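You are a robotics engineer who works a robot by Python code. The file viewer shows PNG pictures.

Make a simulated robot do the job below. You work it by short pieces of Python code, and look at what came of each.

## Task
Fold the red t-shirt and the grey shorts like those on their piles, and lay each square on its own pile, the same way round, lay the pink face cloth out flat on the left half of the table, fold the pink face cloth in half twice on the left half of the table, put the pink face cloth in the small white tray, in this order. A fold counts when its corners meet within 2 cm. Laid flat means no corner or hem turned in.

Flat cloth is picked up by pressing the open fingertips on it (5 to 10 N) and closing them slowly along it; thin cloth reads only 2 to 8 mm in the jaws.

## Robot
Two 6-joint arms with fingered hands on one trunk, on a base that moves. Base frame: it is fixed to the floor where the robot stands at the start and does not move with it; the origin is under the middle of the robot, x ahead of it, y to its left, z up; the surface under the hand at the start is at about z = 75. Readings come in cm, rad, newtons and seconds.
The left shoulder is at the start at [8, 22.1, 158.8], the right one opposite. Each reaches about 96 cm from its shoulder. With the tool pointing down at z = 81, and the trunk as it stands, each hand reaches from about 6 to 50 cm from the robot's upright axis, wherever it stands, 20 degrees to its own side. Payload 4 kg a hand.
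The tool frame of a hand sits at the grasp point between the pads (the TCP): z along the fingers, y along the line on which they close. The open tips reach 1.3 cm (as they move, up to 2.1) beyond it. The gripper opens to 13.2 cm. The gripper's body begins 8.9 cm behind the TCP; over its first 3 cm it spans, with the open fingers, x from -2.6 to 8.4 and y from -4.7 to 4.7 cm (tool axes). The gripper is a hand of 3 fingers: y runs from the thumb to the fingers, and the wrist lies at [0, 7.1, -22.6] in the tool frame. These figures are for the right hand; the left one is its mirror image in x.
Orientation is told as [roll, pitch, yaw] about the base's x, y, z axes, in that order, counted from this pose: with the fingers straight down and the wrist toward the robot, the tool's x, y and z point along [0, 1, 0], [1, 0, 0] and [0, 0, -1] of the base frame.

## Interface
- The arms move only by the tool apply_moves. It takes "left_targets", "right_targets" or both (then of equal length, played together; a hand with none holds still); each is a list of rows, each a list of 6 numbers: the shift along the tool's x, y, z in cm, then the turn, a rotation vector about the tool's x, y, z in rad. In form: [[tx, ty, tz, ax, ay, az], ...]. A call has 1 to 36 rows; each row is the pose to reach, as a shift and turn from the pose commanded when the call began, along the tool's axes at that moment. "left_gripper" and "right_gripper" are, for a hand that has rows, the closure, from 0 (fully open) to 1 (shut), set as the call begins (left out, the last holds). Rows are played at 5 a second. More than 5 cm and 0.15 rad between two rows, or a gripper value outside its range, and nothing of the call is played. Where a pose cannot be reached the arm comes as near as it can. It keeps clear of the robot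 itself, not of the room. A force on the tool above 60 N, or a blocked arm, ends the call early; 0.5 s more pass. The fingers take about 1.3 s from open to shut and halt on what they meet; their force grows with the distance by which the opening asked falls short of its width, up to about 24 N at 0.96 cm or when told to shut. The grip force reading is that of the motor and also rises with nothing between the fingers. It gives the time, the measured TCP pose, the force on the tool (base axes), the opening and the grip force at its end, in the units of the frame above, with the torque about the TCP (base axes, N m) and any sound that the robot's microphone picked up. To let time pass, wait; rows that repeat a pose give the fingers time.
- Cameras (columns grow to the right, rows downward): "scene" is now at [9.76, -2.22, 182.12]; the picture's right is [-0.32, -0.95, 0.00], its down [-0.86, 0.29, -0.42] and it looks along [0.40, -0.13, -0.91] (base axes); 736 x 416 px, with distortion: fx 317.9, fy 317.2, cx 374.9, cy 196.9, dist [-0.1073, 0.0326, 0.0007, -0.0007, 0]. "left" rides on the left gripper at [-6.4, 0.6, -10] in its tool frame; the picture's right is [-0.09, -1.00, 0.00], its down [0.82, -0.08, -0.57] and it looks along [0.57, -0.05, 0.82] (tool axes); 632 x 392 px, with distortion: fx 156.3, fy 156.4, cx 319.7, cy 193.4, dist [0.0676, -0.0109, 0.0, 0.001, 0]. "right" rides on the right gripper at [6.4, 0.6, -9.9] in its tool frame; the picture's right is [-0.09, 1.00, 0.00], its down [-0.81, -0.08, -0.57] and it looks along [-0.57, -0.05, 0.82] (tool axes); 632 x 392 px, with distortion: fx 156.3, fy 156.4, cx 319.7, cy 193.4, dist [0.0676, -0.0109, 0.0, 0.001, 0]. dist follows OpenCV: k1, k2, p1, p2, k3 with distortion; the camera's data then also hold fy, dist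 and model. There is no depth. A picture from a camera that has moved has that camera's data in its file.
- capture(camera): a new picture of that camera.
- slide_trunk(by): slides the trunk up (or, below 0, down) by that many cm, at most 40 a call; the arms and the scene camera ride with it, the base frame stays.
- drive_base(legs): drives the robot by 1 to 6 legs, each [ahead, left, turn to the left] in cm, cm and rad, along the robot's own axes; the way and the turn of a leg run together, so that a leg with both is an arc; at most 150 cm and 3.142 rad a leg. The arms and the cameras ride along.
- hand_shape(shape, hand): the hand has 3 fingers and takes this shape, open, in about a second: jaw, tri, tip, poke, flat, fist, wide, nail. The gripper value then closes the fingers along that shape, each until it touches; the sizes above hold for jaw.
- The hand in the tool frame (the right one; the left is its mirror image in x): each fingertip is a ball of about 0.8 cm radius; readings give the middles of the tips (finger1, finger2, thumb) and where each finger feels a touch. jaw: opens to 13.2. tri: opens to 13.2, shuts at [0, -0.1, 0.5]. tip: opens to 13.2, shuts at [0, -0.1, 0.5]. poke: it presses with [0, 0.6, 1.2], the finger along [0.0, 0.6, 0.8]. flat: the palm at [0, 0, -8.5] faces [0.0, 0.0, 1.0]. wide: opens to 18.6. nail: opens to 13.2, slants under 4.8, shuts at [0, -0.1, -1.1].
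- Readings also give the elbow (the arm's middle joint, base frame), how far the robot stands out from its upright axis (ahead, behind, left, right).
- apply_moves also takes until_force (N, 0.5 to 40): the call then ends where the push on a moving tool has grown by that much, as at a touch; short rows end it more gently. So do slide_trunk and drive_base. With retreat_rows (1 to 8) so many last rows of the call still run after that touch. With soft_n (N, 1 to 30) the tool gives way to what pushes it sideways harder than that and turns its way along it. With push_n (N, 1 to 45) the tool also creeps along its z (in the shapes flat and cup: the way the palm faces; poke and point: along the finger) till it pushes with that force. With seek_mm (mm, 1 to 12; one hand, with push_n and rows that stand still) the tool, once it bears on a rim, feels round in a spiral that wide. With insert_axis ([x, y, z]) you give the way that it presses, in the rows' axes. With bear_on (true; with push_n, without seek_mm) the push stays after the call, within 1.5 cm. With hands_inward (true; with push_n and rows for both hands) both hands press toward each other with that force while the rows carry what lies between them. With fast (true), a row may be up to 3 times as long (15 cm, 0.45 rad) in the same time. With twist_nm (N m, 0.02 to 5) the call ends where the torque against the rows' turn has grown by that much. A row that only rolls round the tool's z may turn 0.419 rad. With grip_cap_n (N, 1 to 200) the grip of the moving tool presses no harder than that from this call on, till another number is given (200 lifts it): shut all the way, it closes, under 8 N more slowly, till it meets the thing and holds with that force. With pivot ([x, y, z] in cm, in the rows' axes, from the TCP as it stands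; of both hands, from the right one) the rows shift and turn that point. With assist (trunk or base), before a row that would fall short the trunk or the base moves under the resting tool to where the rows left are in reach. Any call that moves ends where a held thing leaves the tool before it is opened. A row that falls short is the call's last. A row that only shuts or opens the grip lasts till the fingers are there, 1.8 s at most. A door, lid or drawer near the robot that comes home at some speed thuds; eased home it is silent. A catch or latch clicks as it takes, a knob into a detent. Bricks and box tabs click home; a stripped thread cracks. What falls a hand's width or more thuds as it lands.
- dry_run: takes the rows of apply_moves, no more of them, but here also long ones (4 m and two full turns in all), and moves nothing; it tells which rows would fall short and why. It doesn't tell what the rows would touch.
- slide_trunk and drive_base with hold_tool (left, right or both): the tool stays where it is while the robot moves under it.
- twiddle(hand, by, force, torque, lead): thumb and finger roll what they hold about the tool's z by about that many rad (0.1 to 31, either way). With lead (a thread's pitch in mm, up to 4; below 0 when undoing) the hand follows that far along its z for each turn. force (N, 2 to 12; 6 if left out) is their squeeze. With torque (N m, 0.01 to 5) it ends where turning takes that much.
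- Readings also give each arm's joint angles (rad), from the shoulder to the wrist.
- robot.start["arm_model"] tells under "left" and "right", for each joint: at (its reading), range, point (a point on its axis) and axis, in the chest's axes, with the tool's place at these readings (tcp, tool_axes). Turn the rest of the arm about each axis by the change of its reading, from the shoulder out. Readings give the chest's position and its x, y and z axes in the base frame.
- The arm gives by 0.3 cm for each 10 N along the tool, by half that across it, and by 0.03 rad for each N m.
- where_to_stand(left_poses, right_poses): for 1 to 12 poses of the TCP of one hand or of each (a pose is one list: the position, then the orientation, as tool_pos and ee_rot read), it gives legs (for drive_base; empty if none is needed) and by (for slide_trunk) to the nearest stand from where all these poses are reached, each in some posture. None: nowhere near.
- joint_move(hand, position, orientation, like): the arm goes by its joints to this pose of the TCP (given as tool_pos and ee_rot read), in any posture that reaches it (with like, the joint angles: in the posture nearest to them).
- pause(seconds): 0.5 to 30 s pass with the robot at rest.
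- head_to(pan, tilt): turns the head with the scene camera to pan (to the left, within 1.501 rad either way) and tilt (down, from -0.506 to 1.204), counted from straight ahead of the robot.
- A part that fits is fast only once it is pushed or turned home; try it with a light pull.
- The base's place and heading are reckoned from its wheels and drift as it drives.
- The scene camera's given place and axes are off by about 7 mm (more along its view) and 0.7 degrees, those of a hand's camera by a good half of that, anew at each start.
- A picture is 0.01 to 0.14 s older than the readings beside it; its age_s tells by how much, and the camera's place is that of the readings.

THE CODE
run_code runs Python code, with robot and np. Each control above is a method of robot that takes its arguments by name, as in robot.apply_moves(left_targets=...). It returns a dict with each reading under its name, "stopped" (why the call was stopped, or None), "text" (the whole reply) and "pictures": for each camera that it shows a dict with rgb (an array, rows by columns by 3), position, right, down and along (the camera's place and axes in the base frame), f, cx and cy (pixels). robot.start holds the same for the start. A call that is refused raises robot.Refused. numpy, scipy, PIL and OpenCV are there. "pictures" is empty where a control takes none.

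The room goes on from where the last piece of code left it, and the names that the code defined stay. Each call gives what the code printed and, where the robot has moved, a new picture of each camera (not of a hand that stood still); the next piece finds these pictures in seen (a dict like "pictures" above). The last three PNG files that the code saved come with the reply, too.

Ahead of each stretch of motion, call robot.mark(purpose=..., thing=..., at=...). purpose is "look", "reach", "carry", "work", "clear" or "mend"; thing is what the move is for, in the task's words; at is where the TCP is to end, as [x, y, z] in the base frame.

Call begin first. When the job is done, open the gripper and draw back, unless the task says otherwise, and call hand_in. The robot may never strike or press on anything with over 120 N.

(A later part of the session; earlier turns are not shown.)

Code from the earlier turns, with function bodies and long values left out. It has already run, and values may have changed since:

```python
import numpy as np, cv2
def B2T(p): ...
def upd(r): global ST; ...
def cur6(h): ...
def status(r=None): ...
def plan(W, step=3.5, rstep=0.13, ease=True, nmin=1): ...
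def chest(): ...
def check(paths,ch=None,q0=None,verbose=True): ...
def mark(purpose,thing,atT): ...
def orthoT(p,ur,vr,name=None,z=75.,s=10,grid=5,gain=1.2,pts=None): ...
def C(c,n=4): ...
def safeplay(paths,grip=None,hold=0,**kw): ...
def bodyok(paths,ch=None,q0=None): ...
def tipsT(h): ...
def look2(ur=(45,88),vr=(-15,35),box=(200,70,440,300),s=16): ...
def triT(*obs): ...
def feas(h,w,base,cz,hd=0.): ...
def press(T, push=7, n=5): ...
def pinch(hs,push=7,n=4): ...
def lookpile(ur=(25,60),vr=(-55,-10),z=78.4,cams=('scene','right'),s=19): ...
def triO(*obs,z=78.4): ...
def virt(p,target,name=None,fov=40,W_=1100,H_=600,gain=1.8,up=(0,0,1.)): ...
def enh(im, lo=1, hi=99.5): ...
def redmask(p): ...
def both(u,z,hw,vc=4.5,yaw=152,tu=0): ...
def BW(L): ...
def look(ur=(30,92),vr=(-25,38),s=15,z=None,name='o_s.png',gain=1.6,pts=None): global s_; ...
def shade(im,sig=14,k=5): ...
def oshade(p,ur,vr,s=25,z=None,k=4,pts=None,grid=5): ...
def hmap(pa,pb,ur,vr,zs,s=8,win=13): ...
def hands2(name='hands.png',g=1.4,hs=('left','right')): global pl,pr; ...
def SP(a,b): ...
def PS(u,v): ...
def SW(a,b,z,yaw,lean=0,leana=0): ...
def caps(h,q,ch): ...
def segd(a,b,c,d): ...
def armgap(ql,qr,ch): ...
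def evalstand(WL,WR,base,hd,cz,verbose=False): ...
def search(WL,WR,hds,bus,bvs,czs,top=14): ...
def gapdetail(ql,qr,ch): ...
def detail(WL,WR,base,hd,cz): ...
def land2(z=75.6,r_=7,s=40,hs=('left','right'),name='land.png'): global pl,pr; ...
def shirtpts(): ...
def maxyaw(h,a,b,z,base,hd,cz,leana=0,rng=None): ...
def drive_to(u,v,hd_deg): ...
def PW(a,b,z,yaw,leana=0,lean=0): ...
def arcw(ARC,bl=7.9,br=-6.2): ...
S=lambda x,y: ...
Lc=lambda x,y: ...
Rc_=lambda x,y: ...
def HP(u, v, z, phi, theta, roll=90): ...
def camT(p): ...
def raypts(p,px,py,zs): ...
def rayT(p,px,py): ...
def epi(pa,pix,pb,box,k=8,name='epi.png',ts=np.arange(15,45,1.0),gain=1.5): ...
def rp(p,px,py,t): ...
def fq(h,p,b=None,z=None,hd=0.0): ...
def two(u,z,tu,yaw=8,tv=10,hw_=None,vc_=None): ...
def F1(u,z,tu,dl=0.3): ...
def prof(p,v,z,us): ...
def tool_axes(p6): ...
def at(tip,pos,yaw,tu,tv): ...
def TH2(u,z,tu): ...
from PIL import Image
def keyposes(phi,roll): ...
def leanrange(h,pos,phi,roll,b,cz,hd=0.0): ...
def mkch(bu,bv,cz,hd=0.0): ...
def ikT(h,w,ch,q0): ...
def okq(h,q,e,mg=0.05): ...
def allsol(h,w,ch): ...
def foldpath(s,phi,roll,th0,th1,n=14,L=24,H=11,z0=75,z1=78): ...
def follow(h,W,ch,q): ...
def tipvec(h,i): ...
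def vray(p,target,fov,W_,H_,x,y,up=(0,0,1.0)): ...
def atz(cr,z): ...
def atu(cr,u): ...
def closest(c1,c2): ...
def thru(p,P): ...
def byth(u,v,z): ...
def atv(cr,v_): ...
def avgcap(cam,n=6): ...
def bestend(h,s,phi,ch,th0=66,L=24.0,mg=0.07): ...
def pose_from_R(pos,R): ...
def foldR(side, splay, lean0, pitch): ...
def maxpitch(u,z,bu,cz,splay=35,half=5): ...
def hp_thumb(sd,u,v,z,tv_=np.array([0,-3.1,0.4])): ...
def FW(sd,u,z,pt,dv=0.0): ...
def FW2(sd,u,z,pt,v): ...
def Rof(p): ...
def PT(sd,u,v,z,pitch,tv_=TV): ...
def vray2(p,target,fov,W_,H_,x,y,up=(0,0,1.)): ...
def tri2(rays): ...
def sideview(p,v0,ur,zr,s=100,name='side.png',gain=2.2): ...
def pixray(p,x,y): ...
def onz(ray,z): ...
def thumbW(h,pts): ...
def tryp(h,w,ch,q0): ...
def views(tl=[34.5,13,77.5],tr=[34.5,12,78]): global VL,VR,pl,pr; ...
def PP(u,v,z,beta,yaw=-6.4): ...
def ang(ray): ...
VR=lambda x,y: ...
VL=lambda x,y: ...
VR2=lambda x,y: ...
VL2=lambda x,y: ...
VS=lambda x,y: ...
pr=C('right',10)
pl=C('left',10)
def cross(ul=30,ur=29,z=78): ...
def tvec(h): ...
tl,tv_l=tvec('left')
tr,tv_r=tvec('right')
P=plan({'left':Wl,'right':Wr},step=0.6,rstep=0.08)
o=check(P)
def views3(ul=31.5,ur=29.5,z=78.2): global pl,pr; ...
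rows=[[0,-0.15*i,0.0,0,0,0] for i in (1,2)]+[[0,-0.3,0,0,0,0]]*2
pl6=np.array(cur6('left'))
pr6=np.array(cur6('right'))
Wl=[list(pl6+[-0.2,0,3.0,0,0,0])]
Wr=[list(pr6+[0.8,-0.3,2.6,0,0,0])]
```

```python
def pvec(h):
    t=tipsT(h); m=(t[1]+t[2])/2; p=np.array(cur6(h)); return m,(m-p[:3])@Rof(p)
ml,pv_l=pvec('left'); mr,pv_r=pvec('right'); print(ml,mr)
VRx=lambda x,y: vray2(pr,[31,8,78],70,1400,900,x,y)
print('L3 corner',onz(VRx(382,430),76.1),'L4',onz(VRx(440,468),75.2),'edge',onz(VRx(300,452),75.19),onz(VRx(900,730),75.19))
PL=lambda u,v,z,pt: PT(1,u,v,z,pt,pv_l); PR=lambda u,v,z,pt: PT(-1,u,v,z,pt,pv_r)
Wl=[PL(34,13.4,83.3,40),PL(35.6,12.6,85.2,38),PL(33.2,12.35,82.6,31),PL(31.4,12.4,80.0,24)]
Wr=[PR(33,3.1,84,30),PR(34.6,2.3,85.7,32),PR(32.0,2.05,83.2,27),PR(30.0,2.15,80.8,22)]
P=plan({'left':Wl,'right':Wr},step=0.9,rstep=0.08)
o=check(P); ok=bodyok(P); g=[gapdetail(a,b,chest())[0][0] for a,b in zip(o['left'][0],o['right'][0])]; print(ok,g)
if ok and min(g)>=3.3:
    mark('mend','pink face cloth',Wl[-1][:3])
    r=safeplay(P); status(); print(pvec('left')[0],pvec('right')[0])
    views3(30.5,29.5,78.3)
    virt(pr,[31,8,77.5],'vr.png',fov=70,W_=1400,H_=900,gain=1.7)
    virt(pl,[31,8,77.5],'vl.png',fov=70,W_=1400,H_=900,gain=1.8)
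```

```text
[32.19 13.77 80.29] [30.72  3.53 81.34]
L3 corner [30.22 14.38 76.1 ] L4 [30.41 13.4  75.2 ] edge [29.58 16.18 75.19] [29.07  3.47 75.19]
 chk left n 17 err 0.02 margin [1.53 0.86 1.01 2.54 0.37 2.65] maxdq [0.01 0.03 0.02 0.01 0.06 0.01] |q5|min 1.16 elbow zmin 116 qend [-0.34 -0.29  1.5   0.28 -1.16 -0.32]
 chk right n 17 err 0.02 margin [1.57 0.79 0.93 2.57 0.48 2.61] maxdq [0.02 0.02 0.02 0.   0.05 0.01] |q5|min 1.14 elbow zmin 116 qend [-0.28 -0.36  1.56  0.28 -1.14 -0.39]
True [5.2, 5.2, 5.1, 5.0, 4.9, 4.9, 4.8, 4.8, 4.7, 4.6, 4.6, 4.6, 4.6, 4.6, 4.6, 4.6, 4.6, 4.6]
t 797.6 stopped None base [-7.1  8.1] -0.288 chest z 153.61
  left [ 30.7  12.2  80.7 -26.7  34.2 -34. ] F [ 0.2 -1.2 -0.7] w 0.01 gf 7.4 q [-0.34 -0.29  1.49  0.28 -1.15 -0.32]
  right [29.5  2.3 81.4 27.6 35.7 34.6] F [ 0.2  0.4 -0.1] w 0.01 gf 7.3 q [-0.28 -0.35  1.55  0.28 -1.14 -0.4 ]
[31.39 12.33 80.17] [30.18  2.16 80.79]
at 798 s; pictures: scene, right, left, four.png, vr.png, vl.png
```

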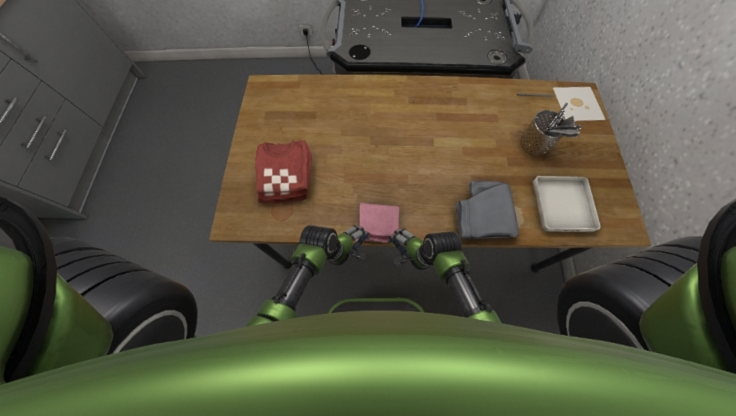

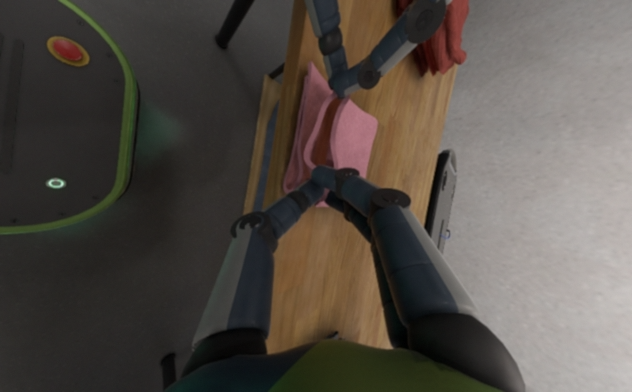

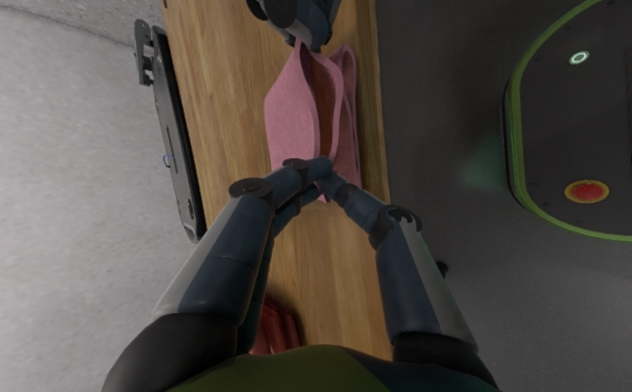

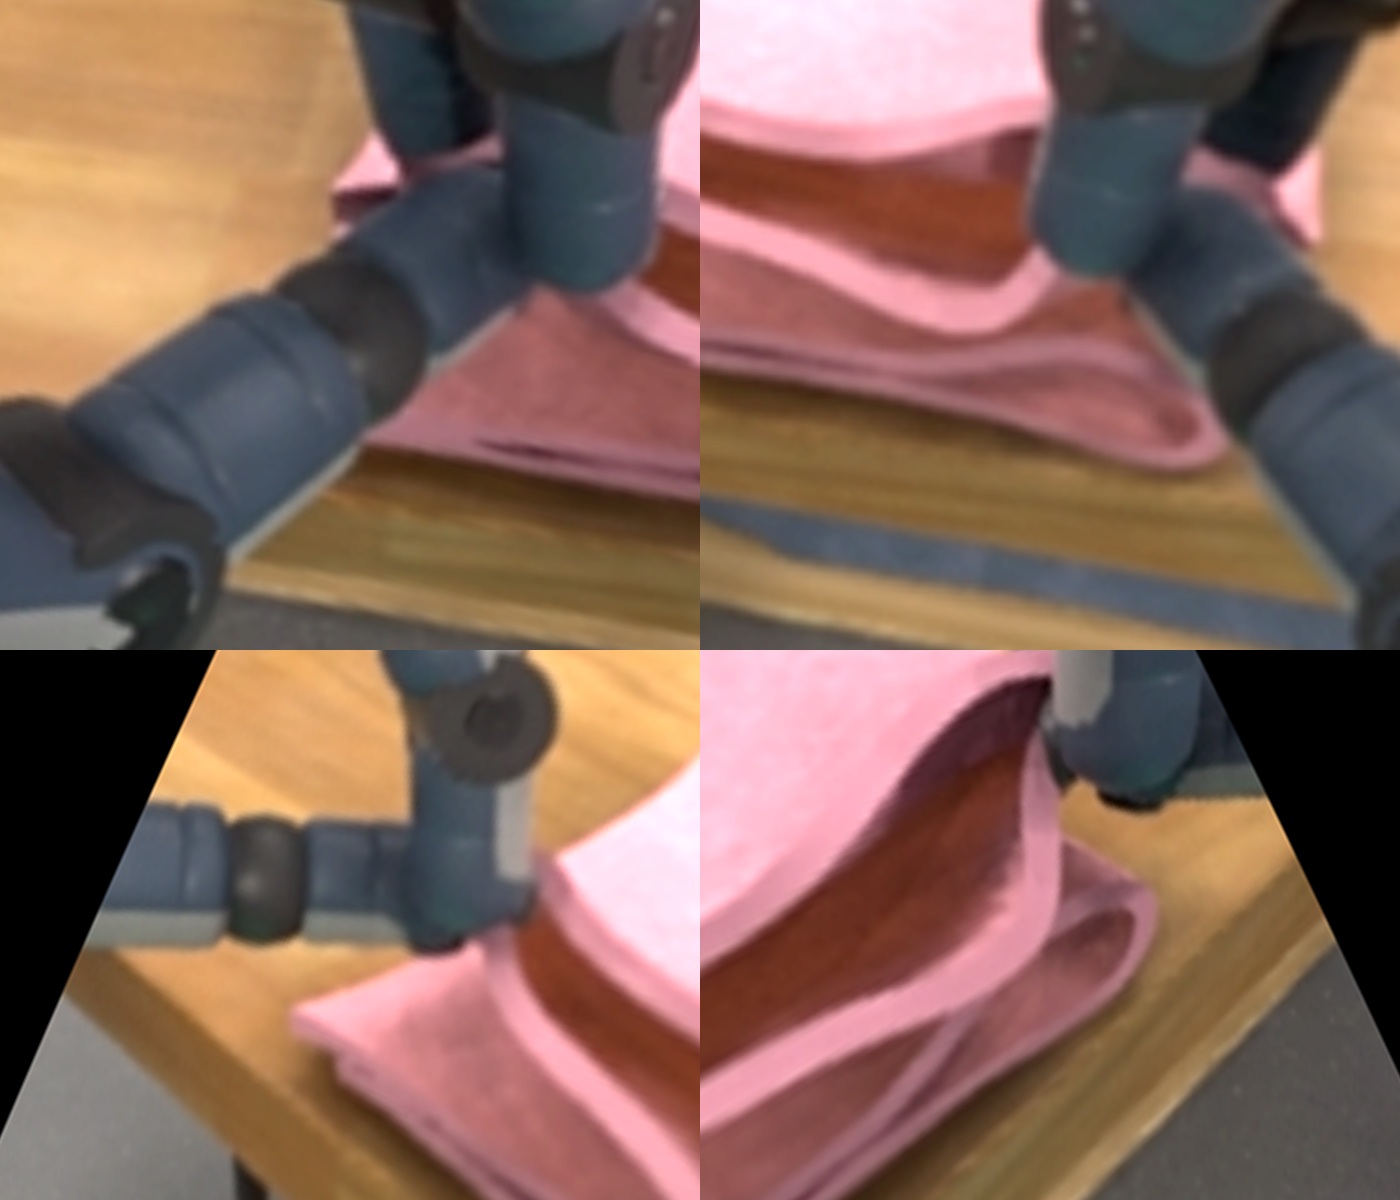

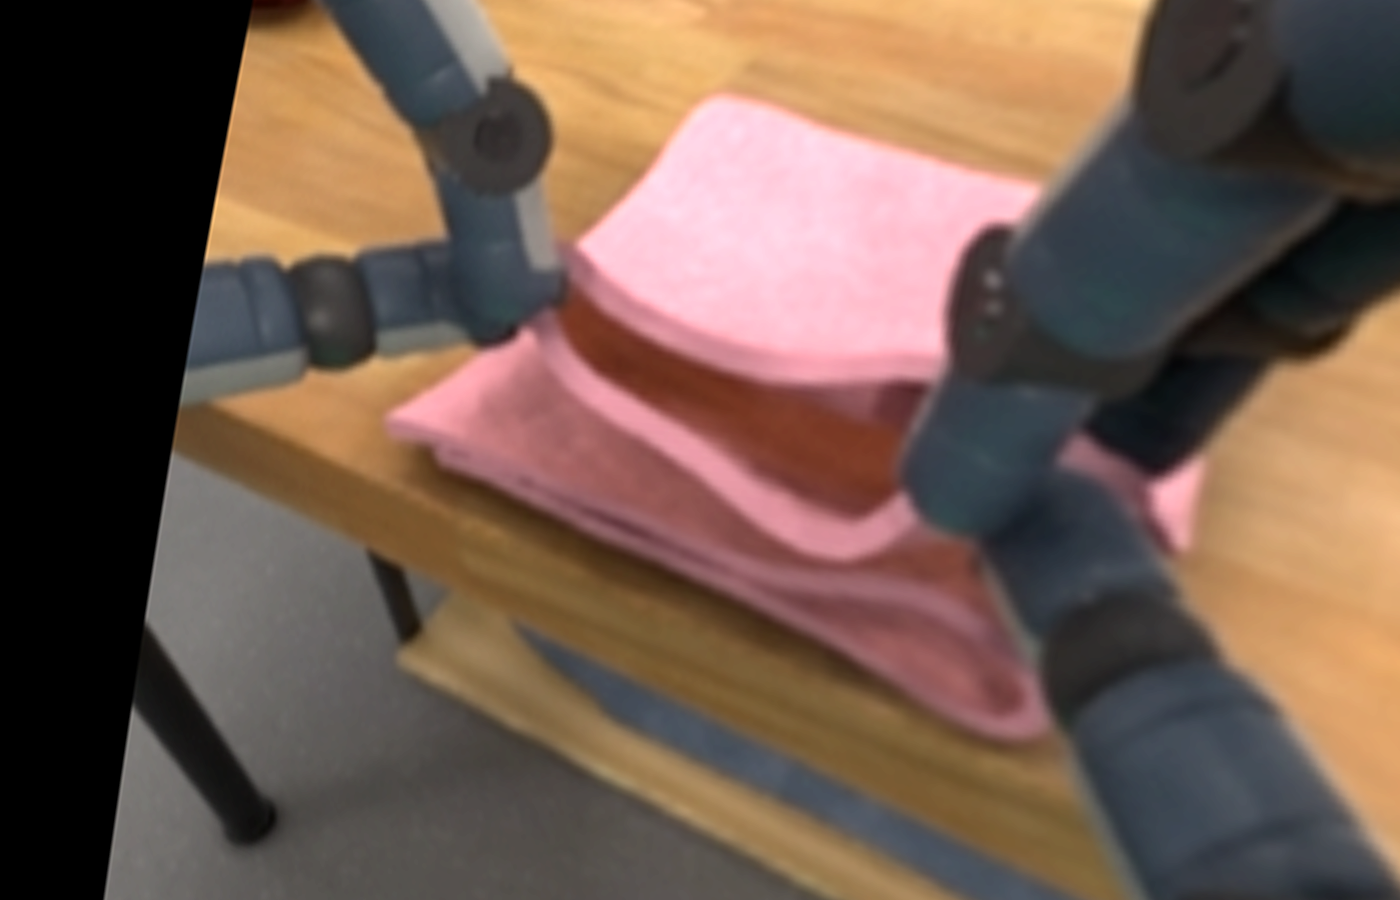

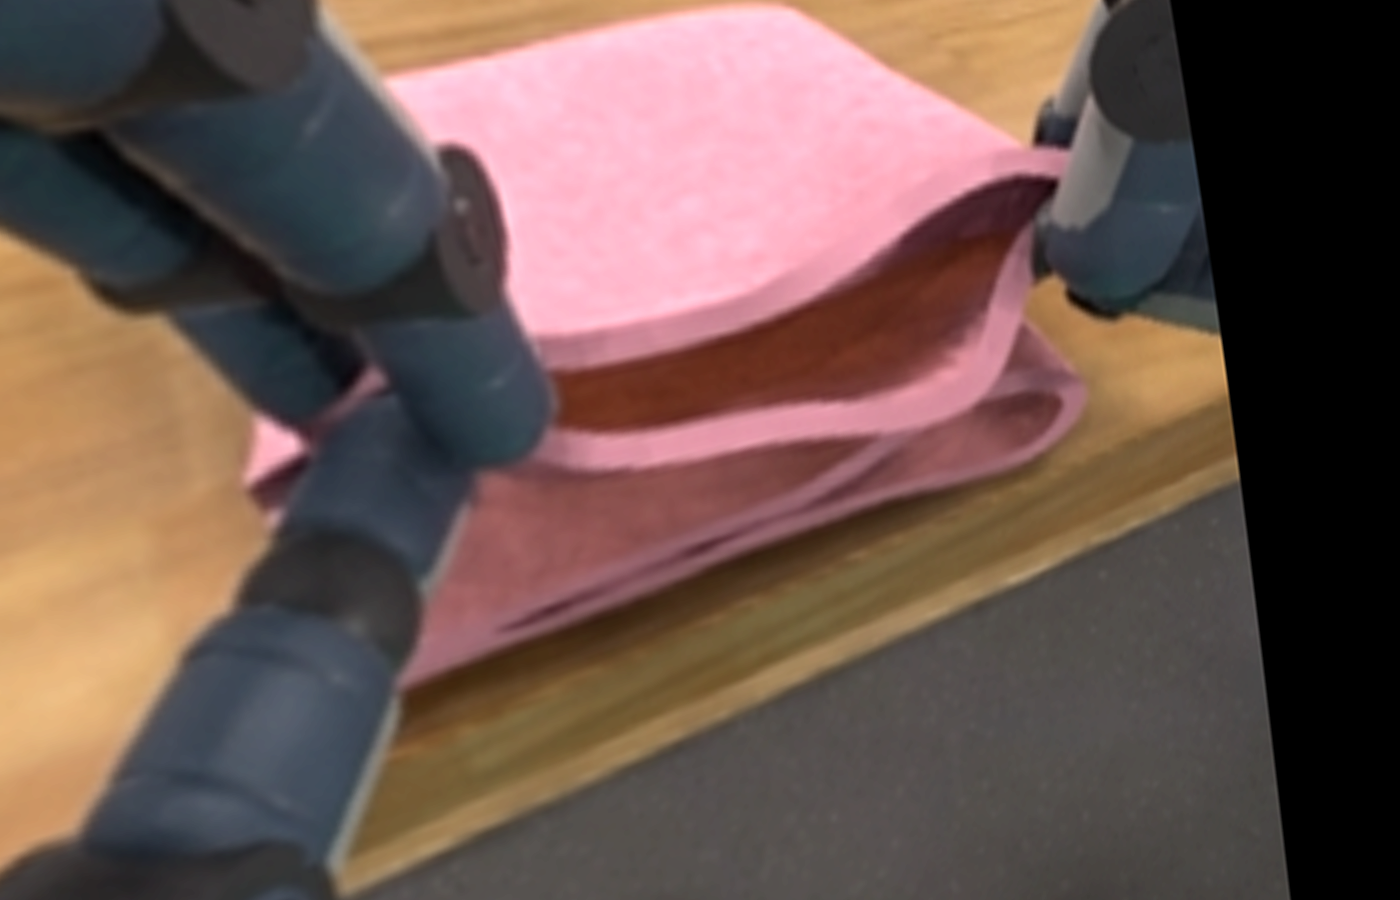

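```python
VRx=lambda x,y: vray2(pr,[31,8,77.5],70,1400,900,x,y); VLx=lambda x,y: vray2(pl,[31,8,77.5],70,1400,900,x,y)
print('L3 corner',onz(VRx(386,420),76.1),'L4',onz(VRx(440,468),75.2),'edge',onz(VRx(300,447),75.19),onz(VRx(900,735),75.19))
print('lower apex',tri2([VRx(1052,712),VLx(1085,392)]),onz(VRx(1052,712),76.2),onz(VLx(1085,392),76.2))
print('L4 hem',[onz(VRx(*xy),75.2) for xy in [(600,543),(800,640),(1000,742)]],[onz(VLx(*xy),75.2) for xy in [(420,683),(700,572),(1000,473)]])
print('edge L',[onz(VLx(*xy),75.19) for xy in [(420,735),(900,545)]])
print('held L1 corner',[onz(VLx(246,485),z) for z in (79,79.5,80)])
s_=C('scene',12); virt(s_,[36,8,77],'vs.png',fov=14,W_=1000,H_=900,gain=1.3,up=(1,0,0))
```

```text
L3 corner [30.1  14.52 76.1 ] L4 [30.16 13.44 75.2 ] edge [29.31 16.36 75.19] [28.86  3.29 75.19]
lower apex (array([29.61,  1.33, 76.55]), [0.14, 0.14]) [29.68  1.33 76.2 ] [29.96  0.94 76.2 ]
L4 hem [array([30.  ,  9.58, 75.2 ]), array([29.76,  5.41, 75.2 ]), array([29.47,  1.85, 75.2 ])] [array([30.57, 13.01, 75.2 ]), array([30.35,  8.33, 75.2 ]), array([29.72,  2.69, 75.2 ])]
edge L [array([29.78, 13.26, 75.19]), array([29.28,  5.12, 75.19])]
held L1 corner [array([32.11, 13.96, 79.  ]), array([31.65, 13.88, 79.5 ]), array([31.19, 13.8 , 80.  ])]
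at 798 s; pictures: vs.png
```

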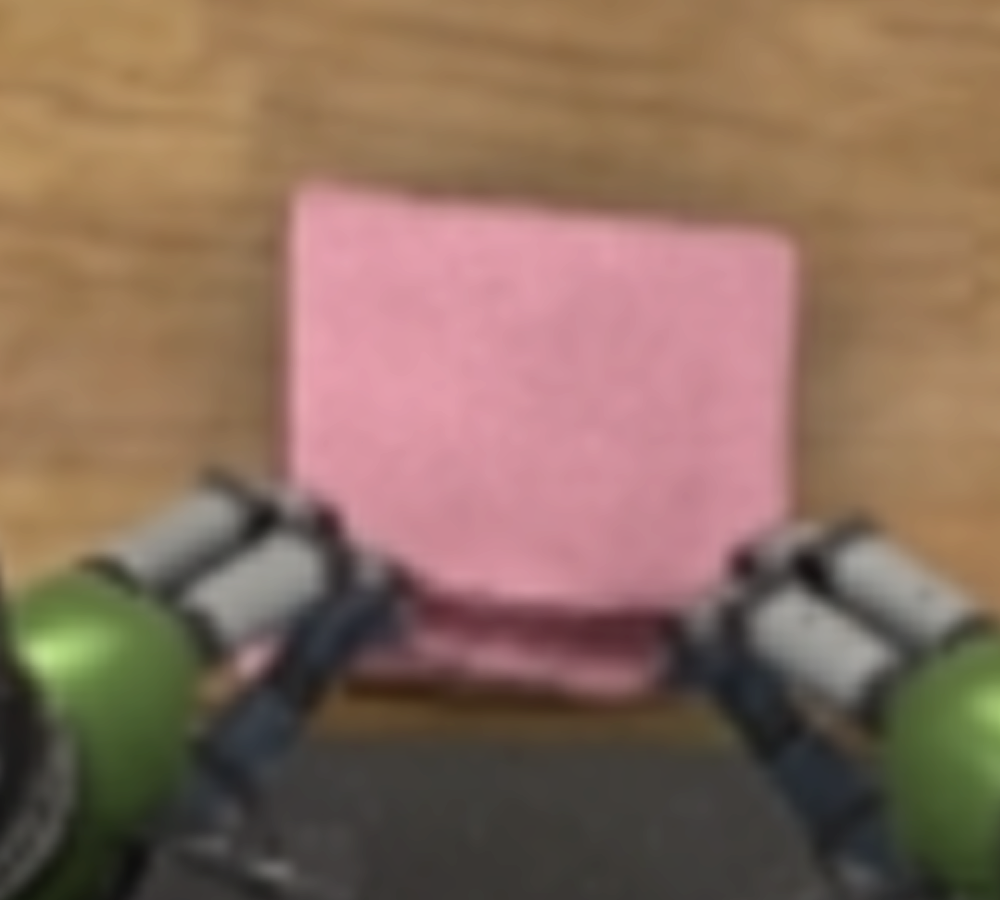

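```python
Wl=[PL(31.25,12.45,78.25,19)]; Wr=[PR(29.9,2.2,79.3,19)]
r=safeplay(plan({'left':Wl,'right':Wr},step=0.5)); print(pvec('left')[0],pvec('right')[0]); print(tipsT('left')[2],tipsT('right')[2])
pl6=np.array(cur6('left')); pr6=np.array(cur6('right'))
mark('clear','pink face cloth',(pl6+[-4.5,2,1,0,0,0])[:3])
d=np.array([0.1,0,0.7,0,0,0])
r=safeplay(plan({'left':[list(pl6+d)],'right':[list(pr6+d)]},step=0.35,ease=False),grip={'left':0.86,'right':0.86})
print(tipsT('left')[2],tipsT('right')[2])
tl,tv_l=tvec('left'); tr,tv_r=tvec('right')
Wl=[PT(1,tl[0]-1.5,tl[1]+0.1,tl[2]+0.1,17,tv_l),PT(1,tl[0]-3.0,tl[1]+0.6,tl[2]+0.1,12,tv_l),PT(1,25.3,15.6,77.6,5,tv_l)]
Wr=[PT(-1,tr[0]-1.2,tr[1]-0.1,tr[2]+0.1,17,tv_r),PT(-1,tr[0]-2.4,tr[1]-0.4,tr[2]+0.1,14,tv_r),PT(-1,25.0,0.8,79.2,10,tv_r)]
r=safeplay(plan({'left':Wl,'right':Wr},step=0.9),hold=2,grip_cap_n=200); status()
pl=C('left',10); pr=C('right',10); s_=C('scene',12)
virt(s_,[36,8,77],'vs.png',fov=14,W_=1000,H_=900,gain=1.3,up=(1,0,0))
virt(pr,[30.5,8,77],'vr.png',fov=60,W_=1400,H_=650,gain=1.8)
virt(pl,[30.5,8,77],'vl.png',fov=60,W_=1400,H_=650,gain=1.9)
```

```text
[31.42 12.58 78.45] [29.76  2.21 79.44]
[30.59 12.31 78.13] [28.98  2.53 79.12]
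[29.73 12.78 77.89] [28.37  2.3  79.07]
t 803.2 stopped None base [-7.1  8.1] -0.288 chest z 153.57
  left [ 25.8  15.3  79.3 -33.4  50.4 -37.6] F [ 0.2  0.2 -1. ] w 1.96 gf 0.1 q [-0.39 -0.47  1.44  0.24 -0.6  -0.39]
  right [25.4  1.  81.  31.3 46.1 36.2] F [-0.4 -0.1 -0.3] w 1.8 gf 0.1 q [-0.35 -0.5   1.55  0.25 -0.78 -0.4 ]
at 803 s; pictures: scene, right, left, vs.png, vr.png, vl.png
```

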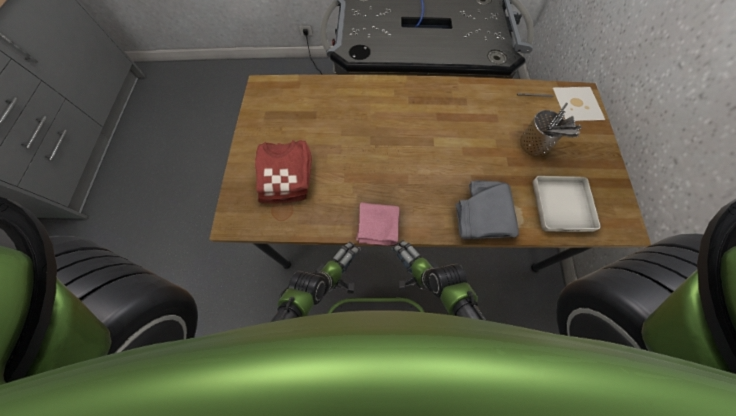

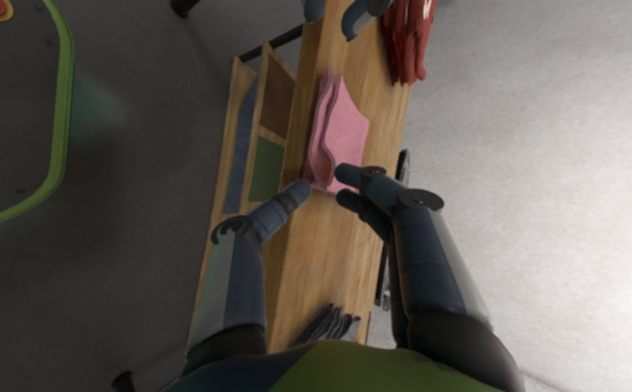

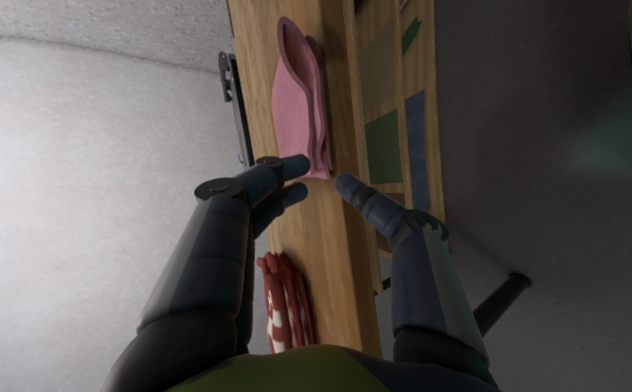

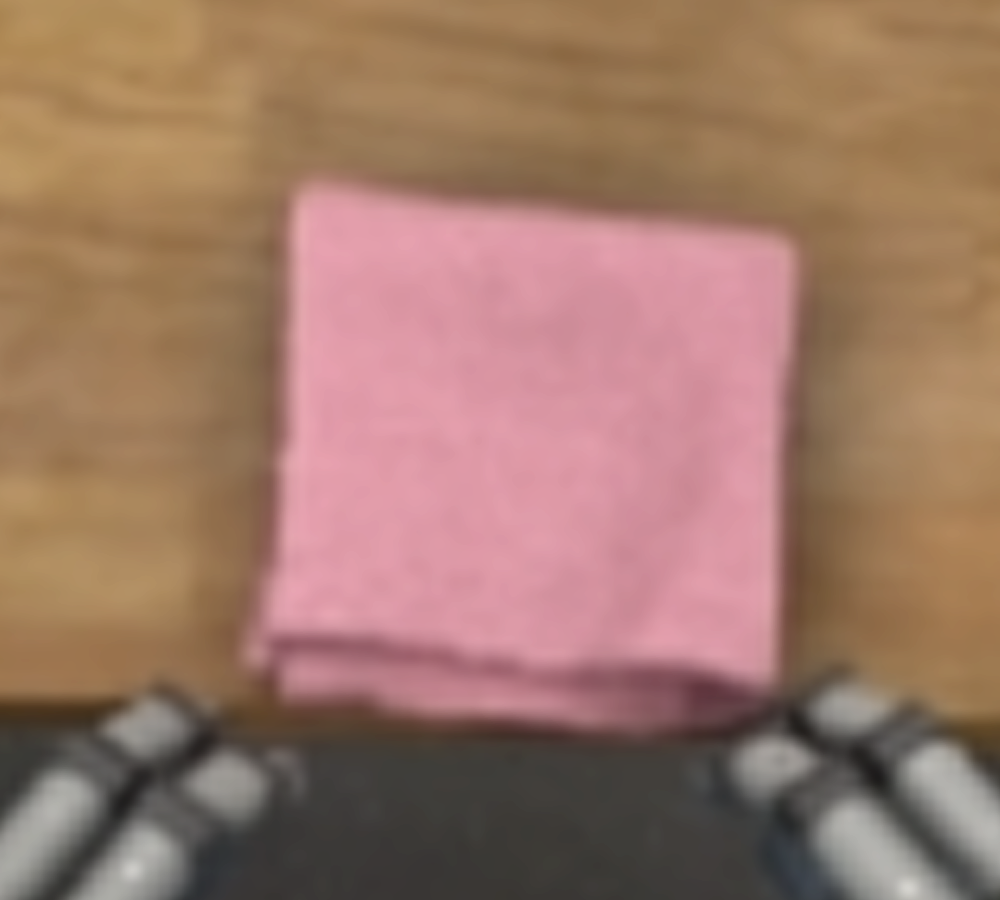

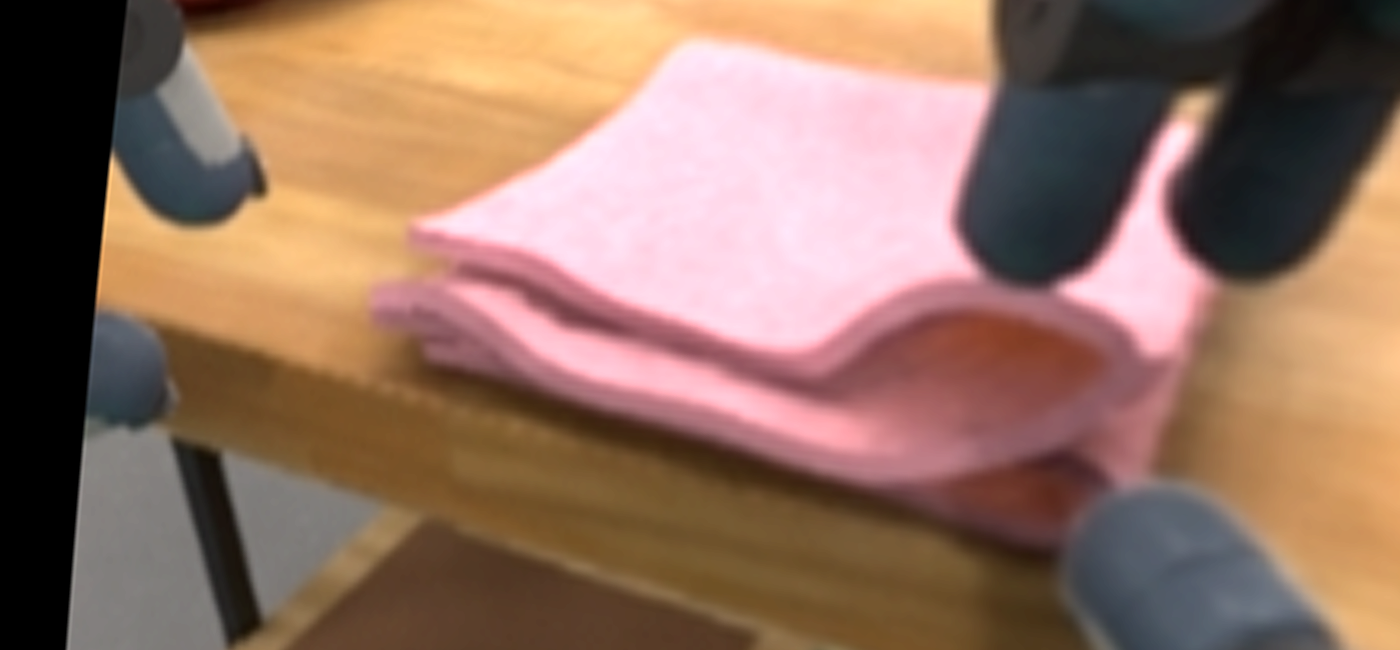

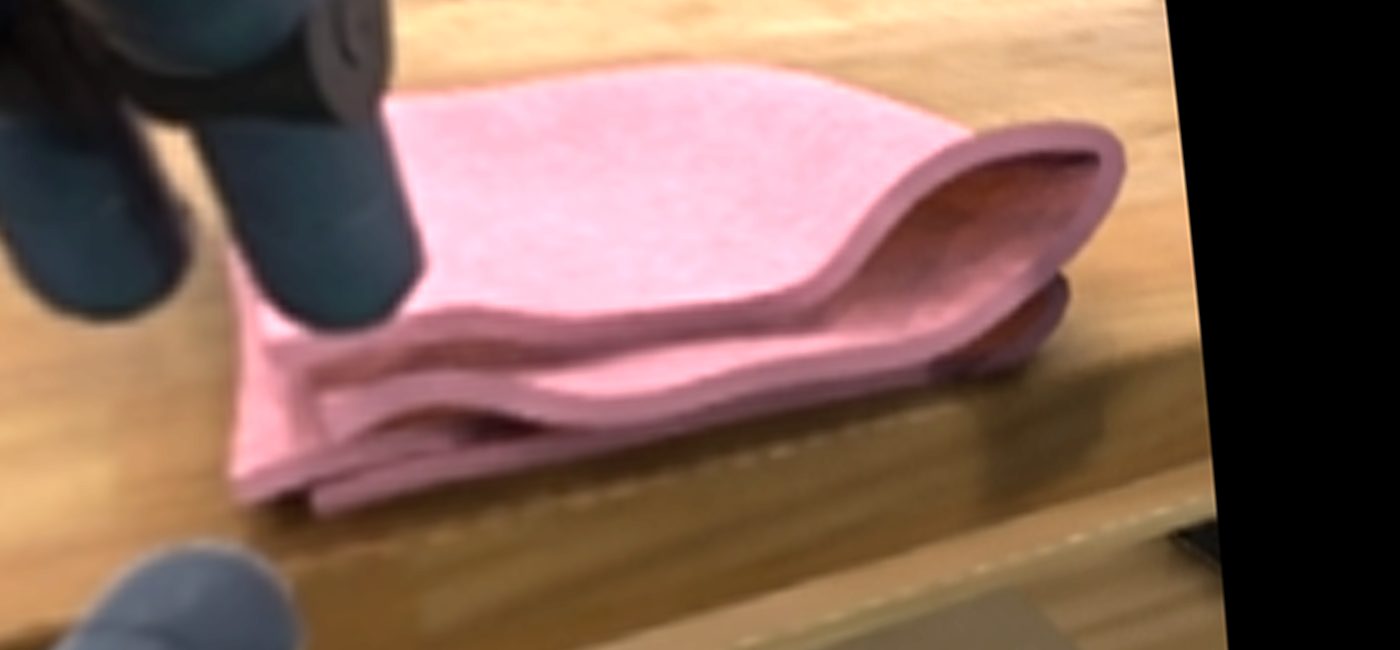

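```python
VRx=lambda x,y: vray2(pr,[30.5,8,77],60,1400,650,x,y); VLx=lambda x,y: vray2(pl,[30.5,8,77],60,1400,650,x,y)
VS=lambda x,y: vray2(s_,[36,8,77],14,1000,900,x,y,(1,0,0))
print('edge',onz(VLx(500,512),75.19),onz(VRx(500,425),75.19),onz(VS(400,722),75.19))
c={}
c['L1']=tri2([VLx(268,348),VRx(412,230)]); c['L2']=tri2([VLx(320,402),VRx(372,292)]); c['L3']=tri2([VLx(230,480),VRx(374,312)]); c['L4']=tri2([VLx(314,500),VRx(424,350)])
for k,v in c.items(): print(k,np.round(v[0],2),v[1])
print('scene',onz(VS(268,638),77.8),onz(VS(280,697),76.9),onz(VS(245,664),76.0))
print('left cam at z', onz(VLx(268,345),77.8),onz(VLx(320,398),76.9),onz(VLx(230,474),76.0),onz(VLx(316,518),75.2))
print('tube up',tri2([VLx(1122,160),VRx(1140,362)]),'low',onz(VLx(1068,295),76.4), onz(VS(775,705),78.8))
a=virt(pl,[30,14,76.8],None,fov=20,W_=700,H_=700,gain=2.0); b=virt(pr,[30,14,76.8],None,fov=17,W_=700,H_=700,gain=1.8)
Image.fromarray(np.hstack([a,b])).save('c.png')
```

```text
edge [29.67 11.59 75.19] [28.87 11.   75.19] [29.12 10.6  75.19]
L1 [31.18 14.11 77.45] [0.21, 0.21]
L2 [29.47 13.74 77.23] [0.33, 0.33]
L3 [30.75 14.9  75.79] [0.24, 0.24]
L4 [30.8  13.87 75.15] [0.23, 0.23]
scene [30.64 13.94 77.8 ] [29.32 13.66 76.9 ] [30.46 14.63 76.  ]
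left cam at z [31.   14.16 77.8 ] [30.94 13.61 76.9 ] [31.03 14.92 76.  ] [30.68 13.94 75.2 ]
tube up (array([28.99,  1.22, 78.99]), [0.1, 0.1]) low [29.85  1.16 76.4 ] [28.61  1.07 78.8 ]
at 803 s; pictures: c.png
```

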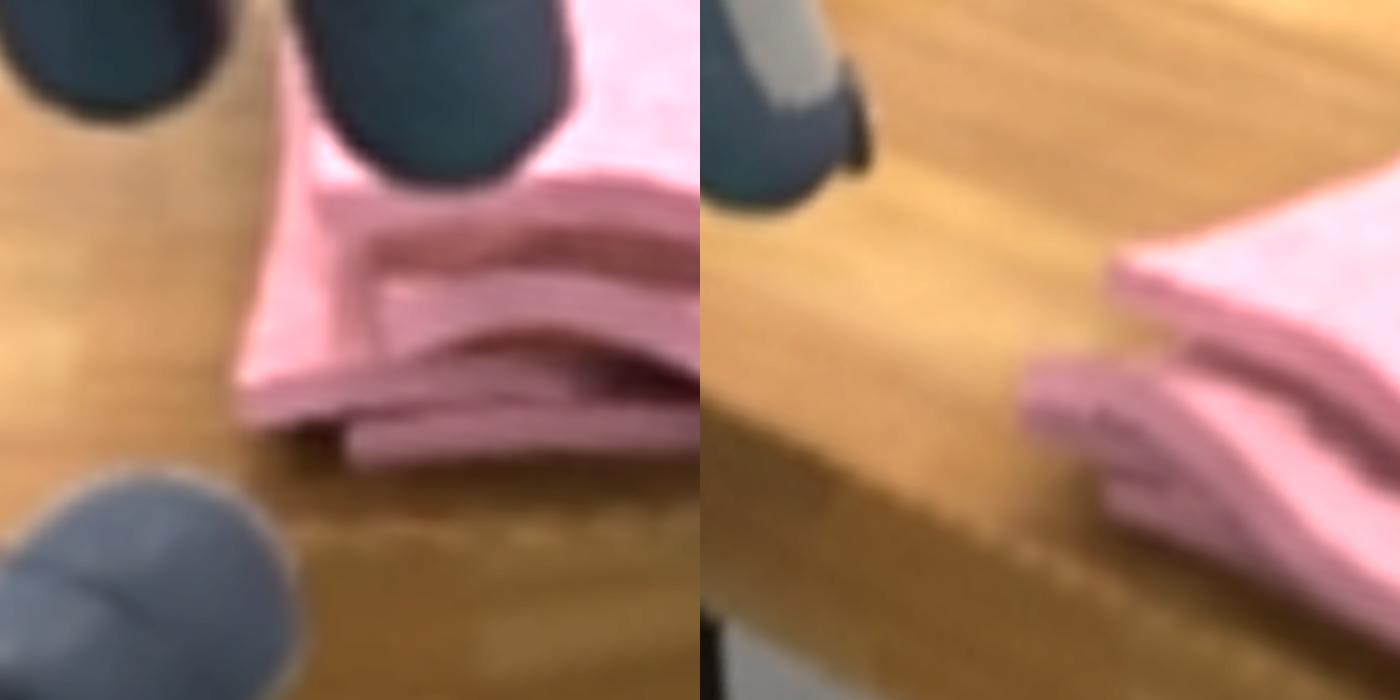

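```python
pl0,pr0=pl,pr
r=upd(robot.pause(seconds=2.0))
pl=C('left',10); pr=C('right',10)
rows=[]
for a_,b_ in ((pl0,pr0),(pl,pr)):
    rows.append(np.hstack([virt(a_,[30,13,76.8],None,fov=24,W_=700,H_=450,gain=2.0),virt(b_,[30,13,76.8],None,fov=21,W_=700,H_=450,gain=1.8)]))
Image.fromarray(np.vstack(rows)).save('c.png')
```

```text
at 805 s; pictures: scene, c.png
```

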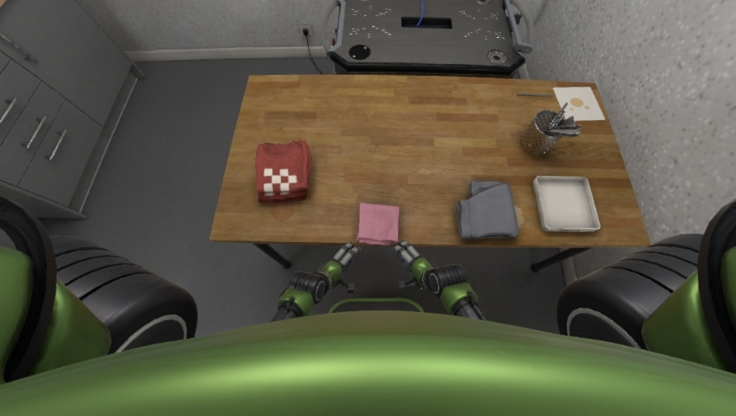

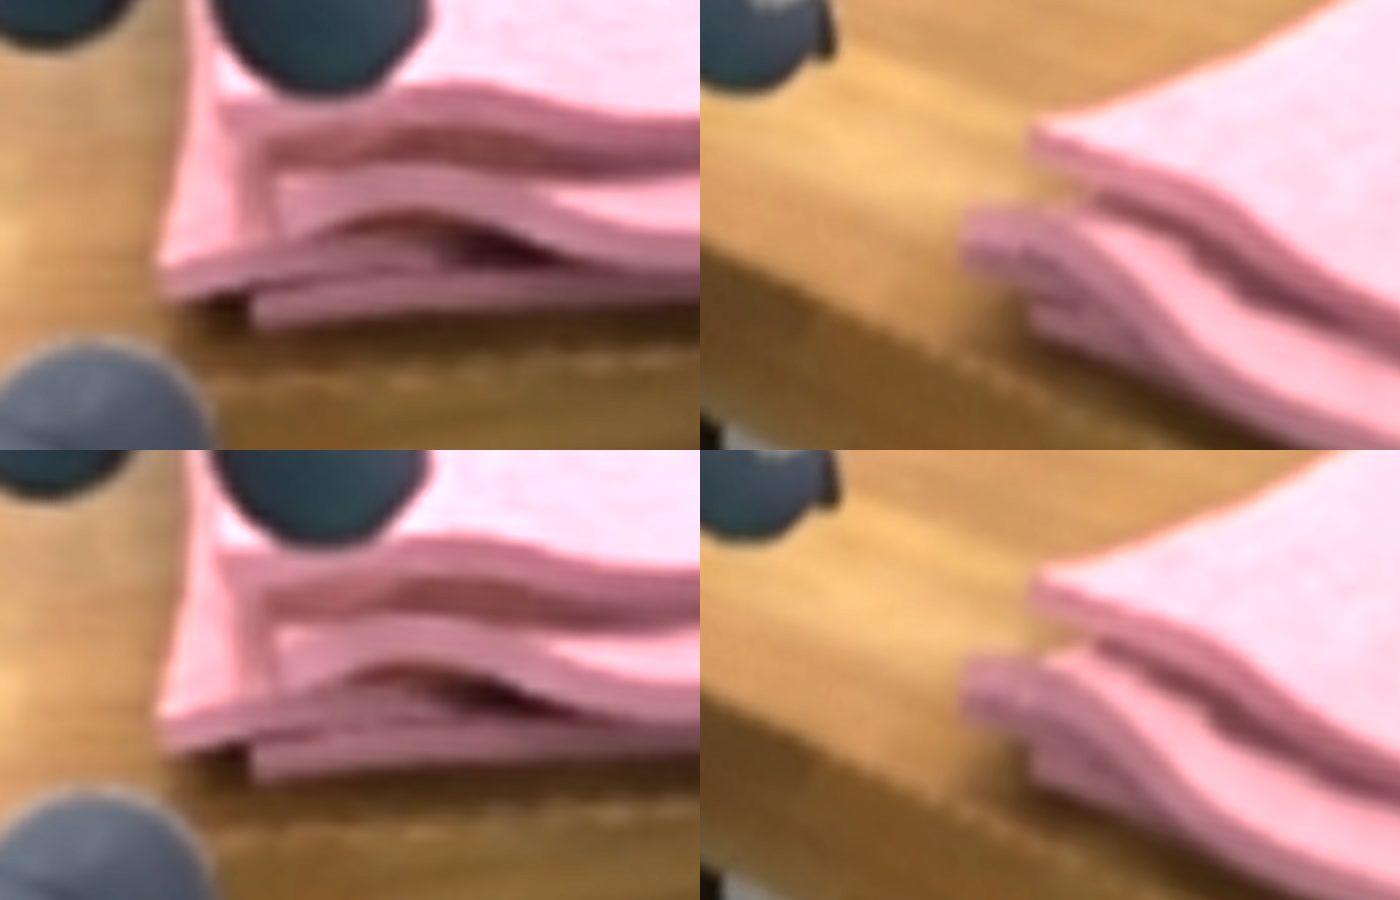

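```python
tl,tv_l=tvec('left'); tr,tv_r=tvec('right')
Wl=[PT(1,26.5,15.2,79.6,10,tv_l),PT(1,29.3,14.0,80.4,18,tv_l),PT(1,31.4,12.9,79.5,22,tv_l)]
Wr=[PT(-1,27.5,0.8,82.2,17,tv_r),PT(-1,33,3.2,83.2,27,tv_r),PT(-1,38.2,6.0,82.3,33,tv_r)]
P=plan({'left':Wl,'right':Wr},step=2.5)
o=check(P); ok=bodyok(P); g=[gapdetail(a,b,chest())[0] for a,b in zip(o['left'][0],o['right'][0])]; print(ok,g)
if ok and min(x[0] for x in g)>=3.3:
    mark('work','pink face cloth',PT(1,31.4,12.9,77.2,22,tv_l)[:3])
    r=safeplay(P)
    r=safeplay(plan({'left':[PT(1,31.4,12.9,76.8,22,tv_l)]},step=0.5,ease=False),until_force=3); status(); print(tipsT('left'))
    r=upd(robot.pause(seconds=0.5))
    t=tipsT('left')[2]
    mark('clear','pink face cloth',FW2(1,25.8,79.4,3,16.0)[:3])
    Wl=[PT(1,t[0],t[1],79.0,22,tv_l),PT(1,29.5,14,80.3,18,tv_l),PT(1,26,15.8,79.4,9,tv_l),PT(1,24.8,16.2,77.0,4,tv_l)]
    r=safeplay(plan({'left':Wl},step=2.0),hold=2); status()
    pl=C('left',10); pr=C('right',10)
    print(B2T(pl['position']),B2T(pr['position']))
    virt(pr,[30.5,13.5,77],'vr.png',fov=30,W_=1000,H_=800,gain=1.5,up=(1,0,0))
    virt(pl,[30.5,13,76.8],'vl.png',fov=26,W_=1200,H_=800,gain=2.0)
    orthoT(pr,(25,46),(-2,18),'top.png',z=77.0,s=45,grid=1,gain=1.4)
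```

```text
chk left n 9 err 0.02 margin [1.48 0.67 0.98 2.59 0.86 2.63] maxdq [0.02 0.04 0.06 0.01 0.11 0.01] |q5|min 0.60 elbow zmin 116 qend [-0.31 -0.27  1.5   0.27 -1.15 -0.35]
 chk right n 9 err 0.01 margin [1.55 0.65 0.89 2.56 0.55 2.58] maxdq [0.04 0.08 0.08 0.01 0.15 0.03] |q5|min 0.78 elbow zmin 116 qend [-0.28 -0.02  1.37  0.31 -1.46 -0.31]
True [(9.1, 'cam', 'cam'), (9.1, 'cam', 'cam'), (9.0, 'cam', 'cam'), (8.7, 'cam', 'cam'), (7.8, 'cam', 'cam'), (7.0, 'cam', 'cam'), (6.4, 'fing', 'fing'), (5.7, 'fing', 'thumb'), (5.3, 'fing', 'thumb'), (5.2, 'fing', 'thumb')]
t 809.4 stopped None base [-7.1  8.1] -0.288 chest z 153.63
  left [ 32.4  12.5  78.5 -27.8  35.7 -34.7] F [-0.5  0.9  2.4] w 1.76 gf 0.1 q [-0.31 -0.23  1.36  0.28 -1.06 -0.39]
  right [39.5  6.3 83.6 23.9 26.6 33.2] F [ 0.4 -0.9 -0.2] w 1.8 gf 0.1 q [-0.28 -0.02  1.36  0.3  -1.44 -0.31]
[[33.03 10.9  79.56]
 [34.47 12.75 79.13]
 [31.6  12.68 77.07]]
t 812.0 stopped None base [-7.1  8.1] -0.288 chest z 153.62
  left [ 25.   15.8  78.9 -33.4  51.4 -37.7] F [-0.6  0.7  0.3] w 1.81 gf 0.1 q [-0.39 -0.49  1.42  0.24 -0.55 -0.4 ]
  right [39.6  6.3 83.6 23.9 26.6 33.2] F [1.1 0.3 0.7] w 1.8 gf 0.0 q [-0.28 -0.02  1.36  0.3  -1.44 -0.31]
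[14.69 16.13 84.33] [32.05  6.34 93.38]
at 812 s; pictures: scene, right, left, vr.png, vl.png, top.png
```

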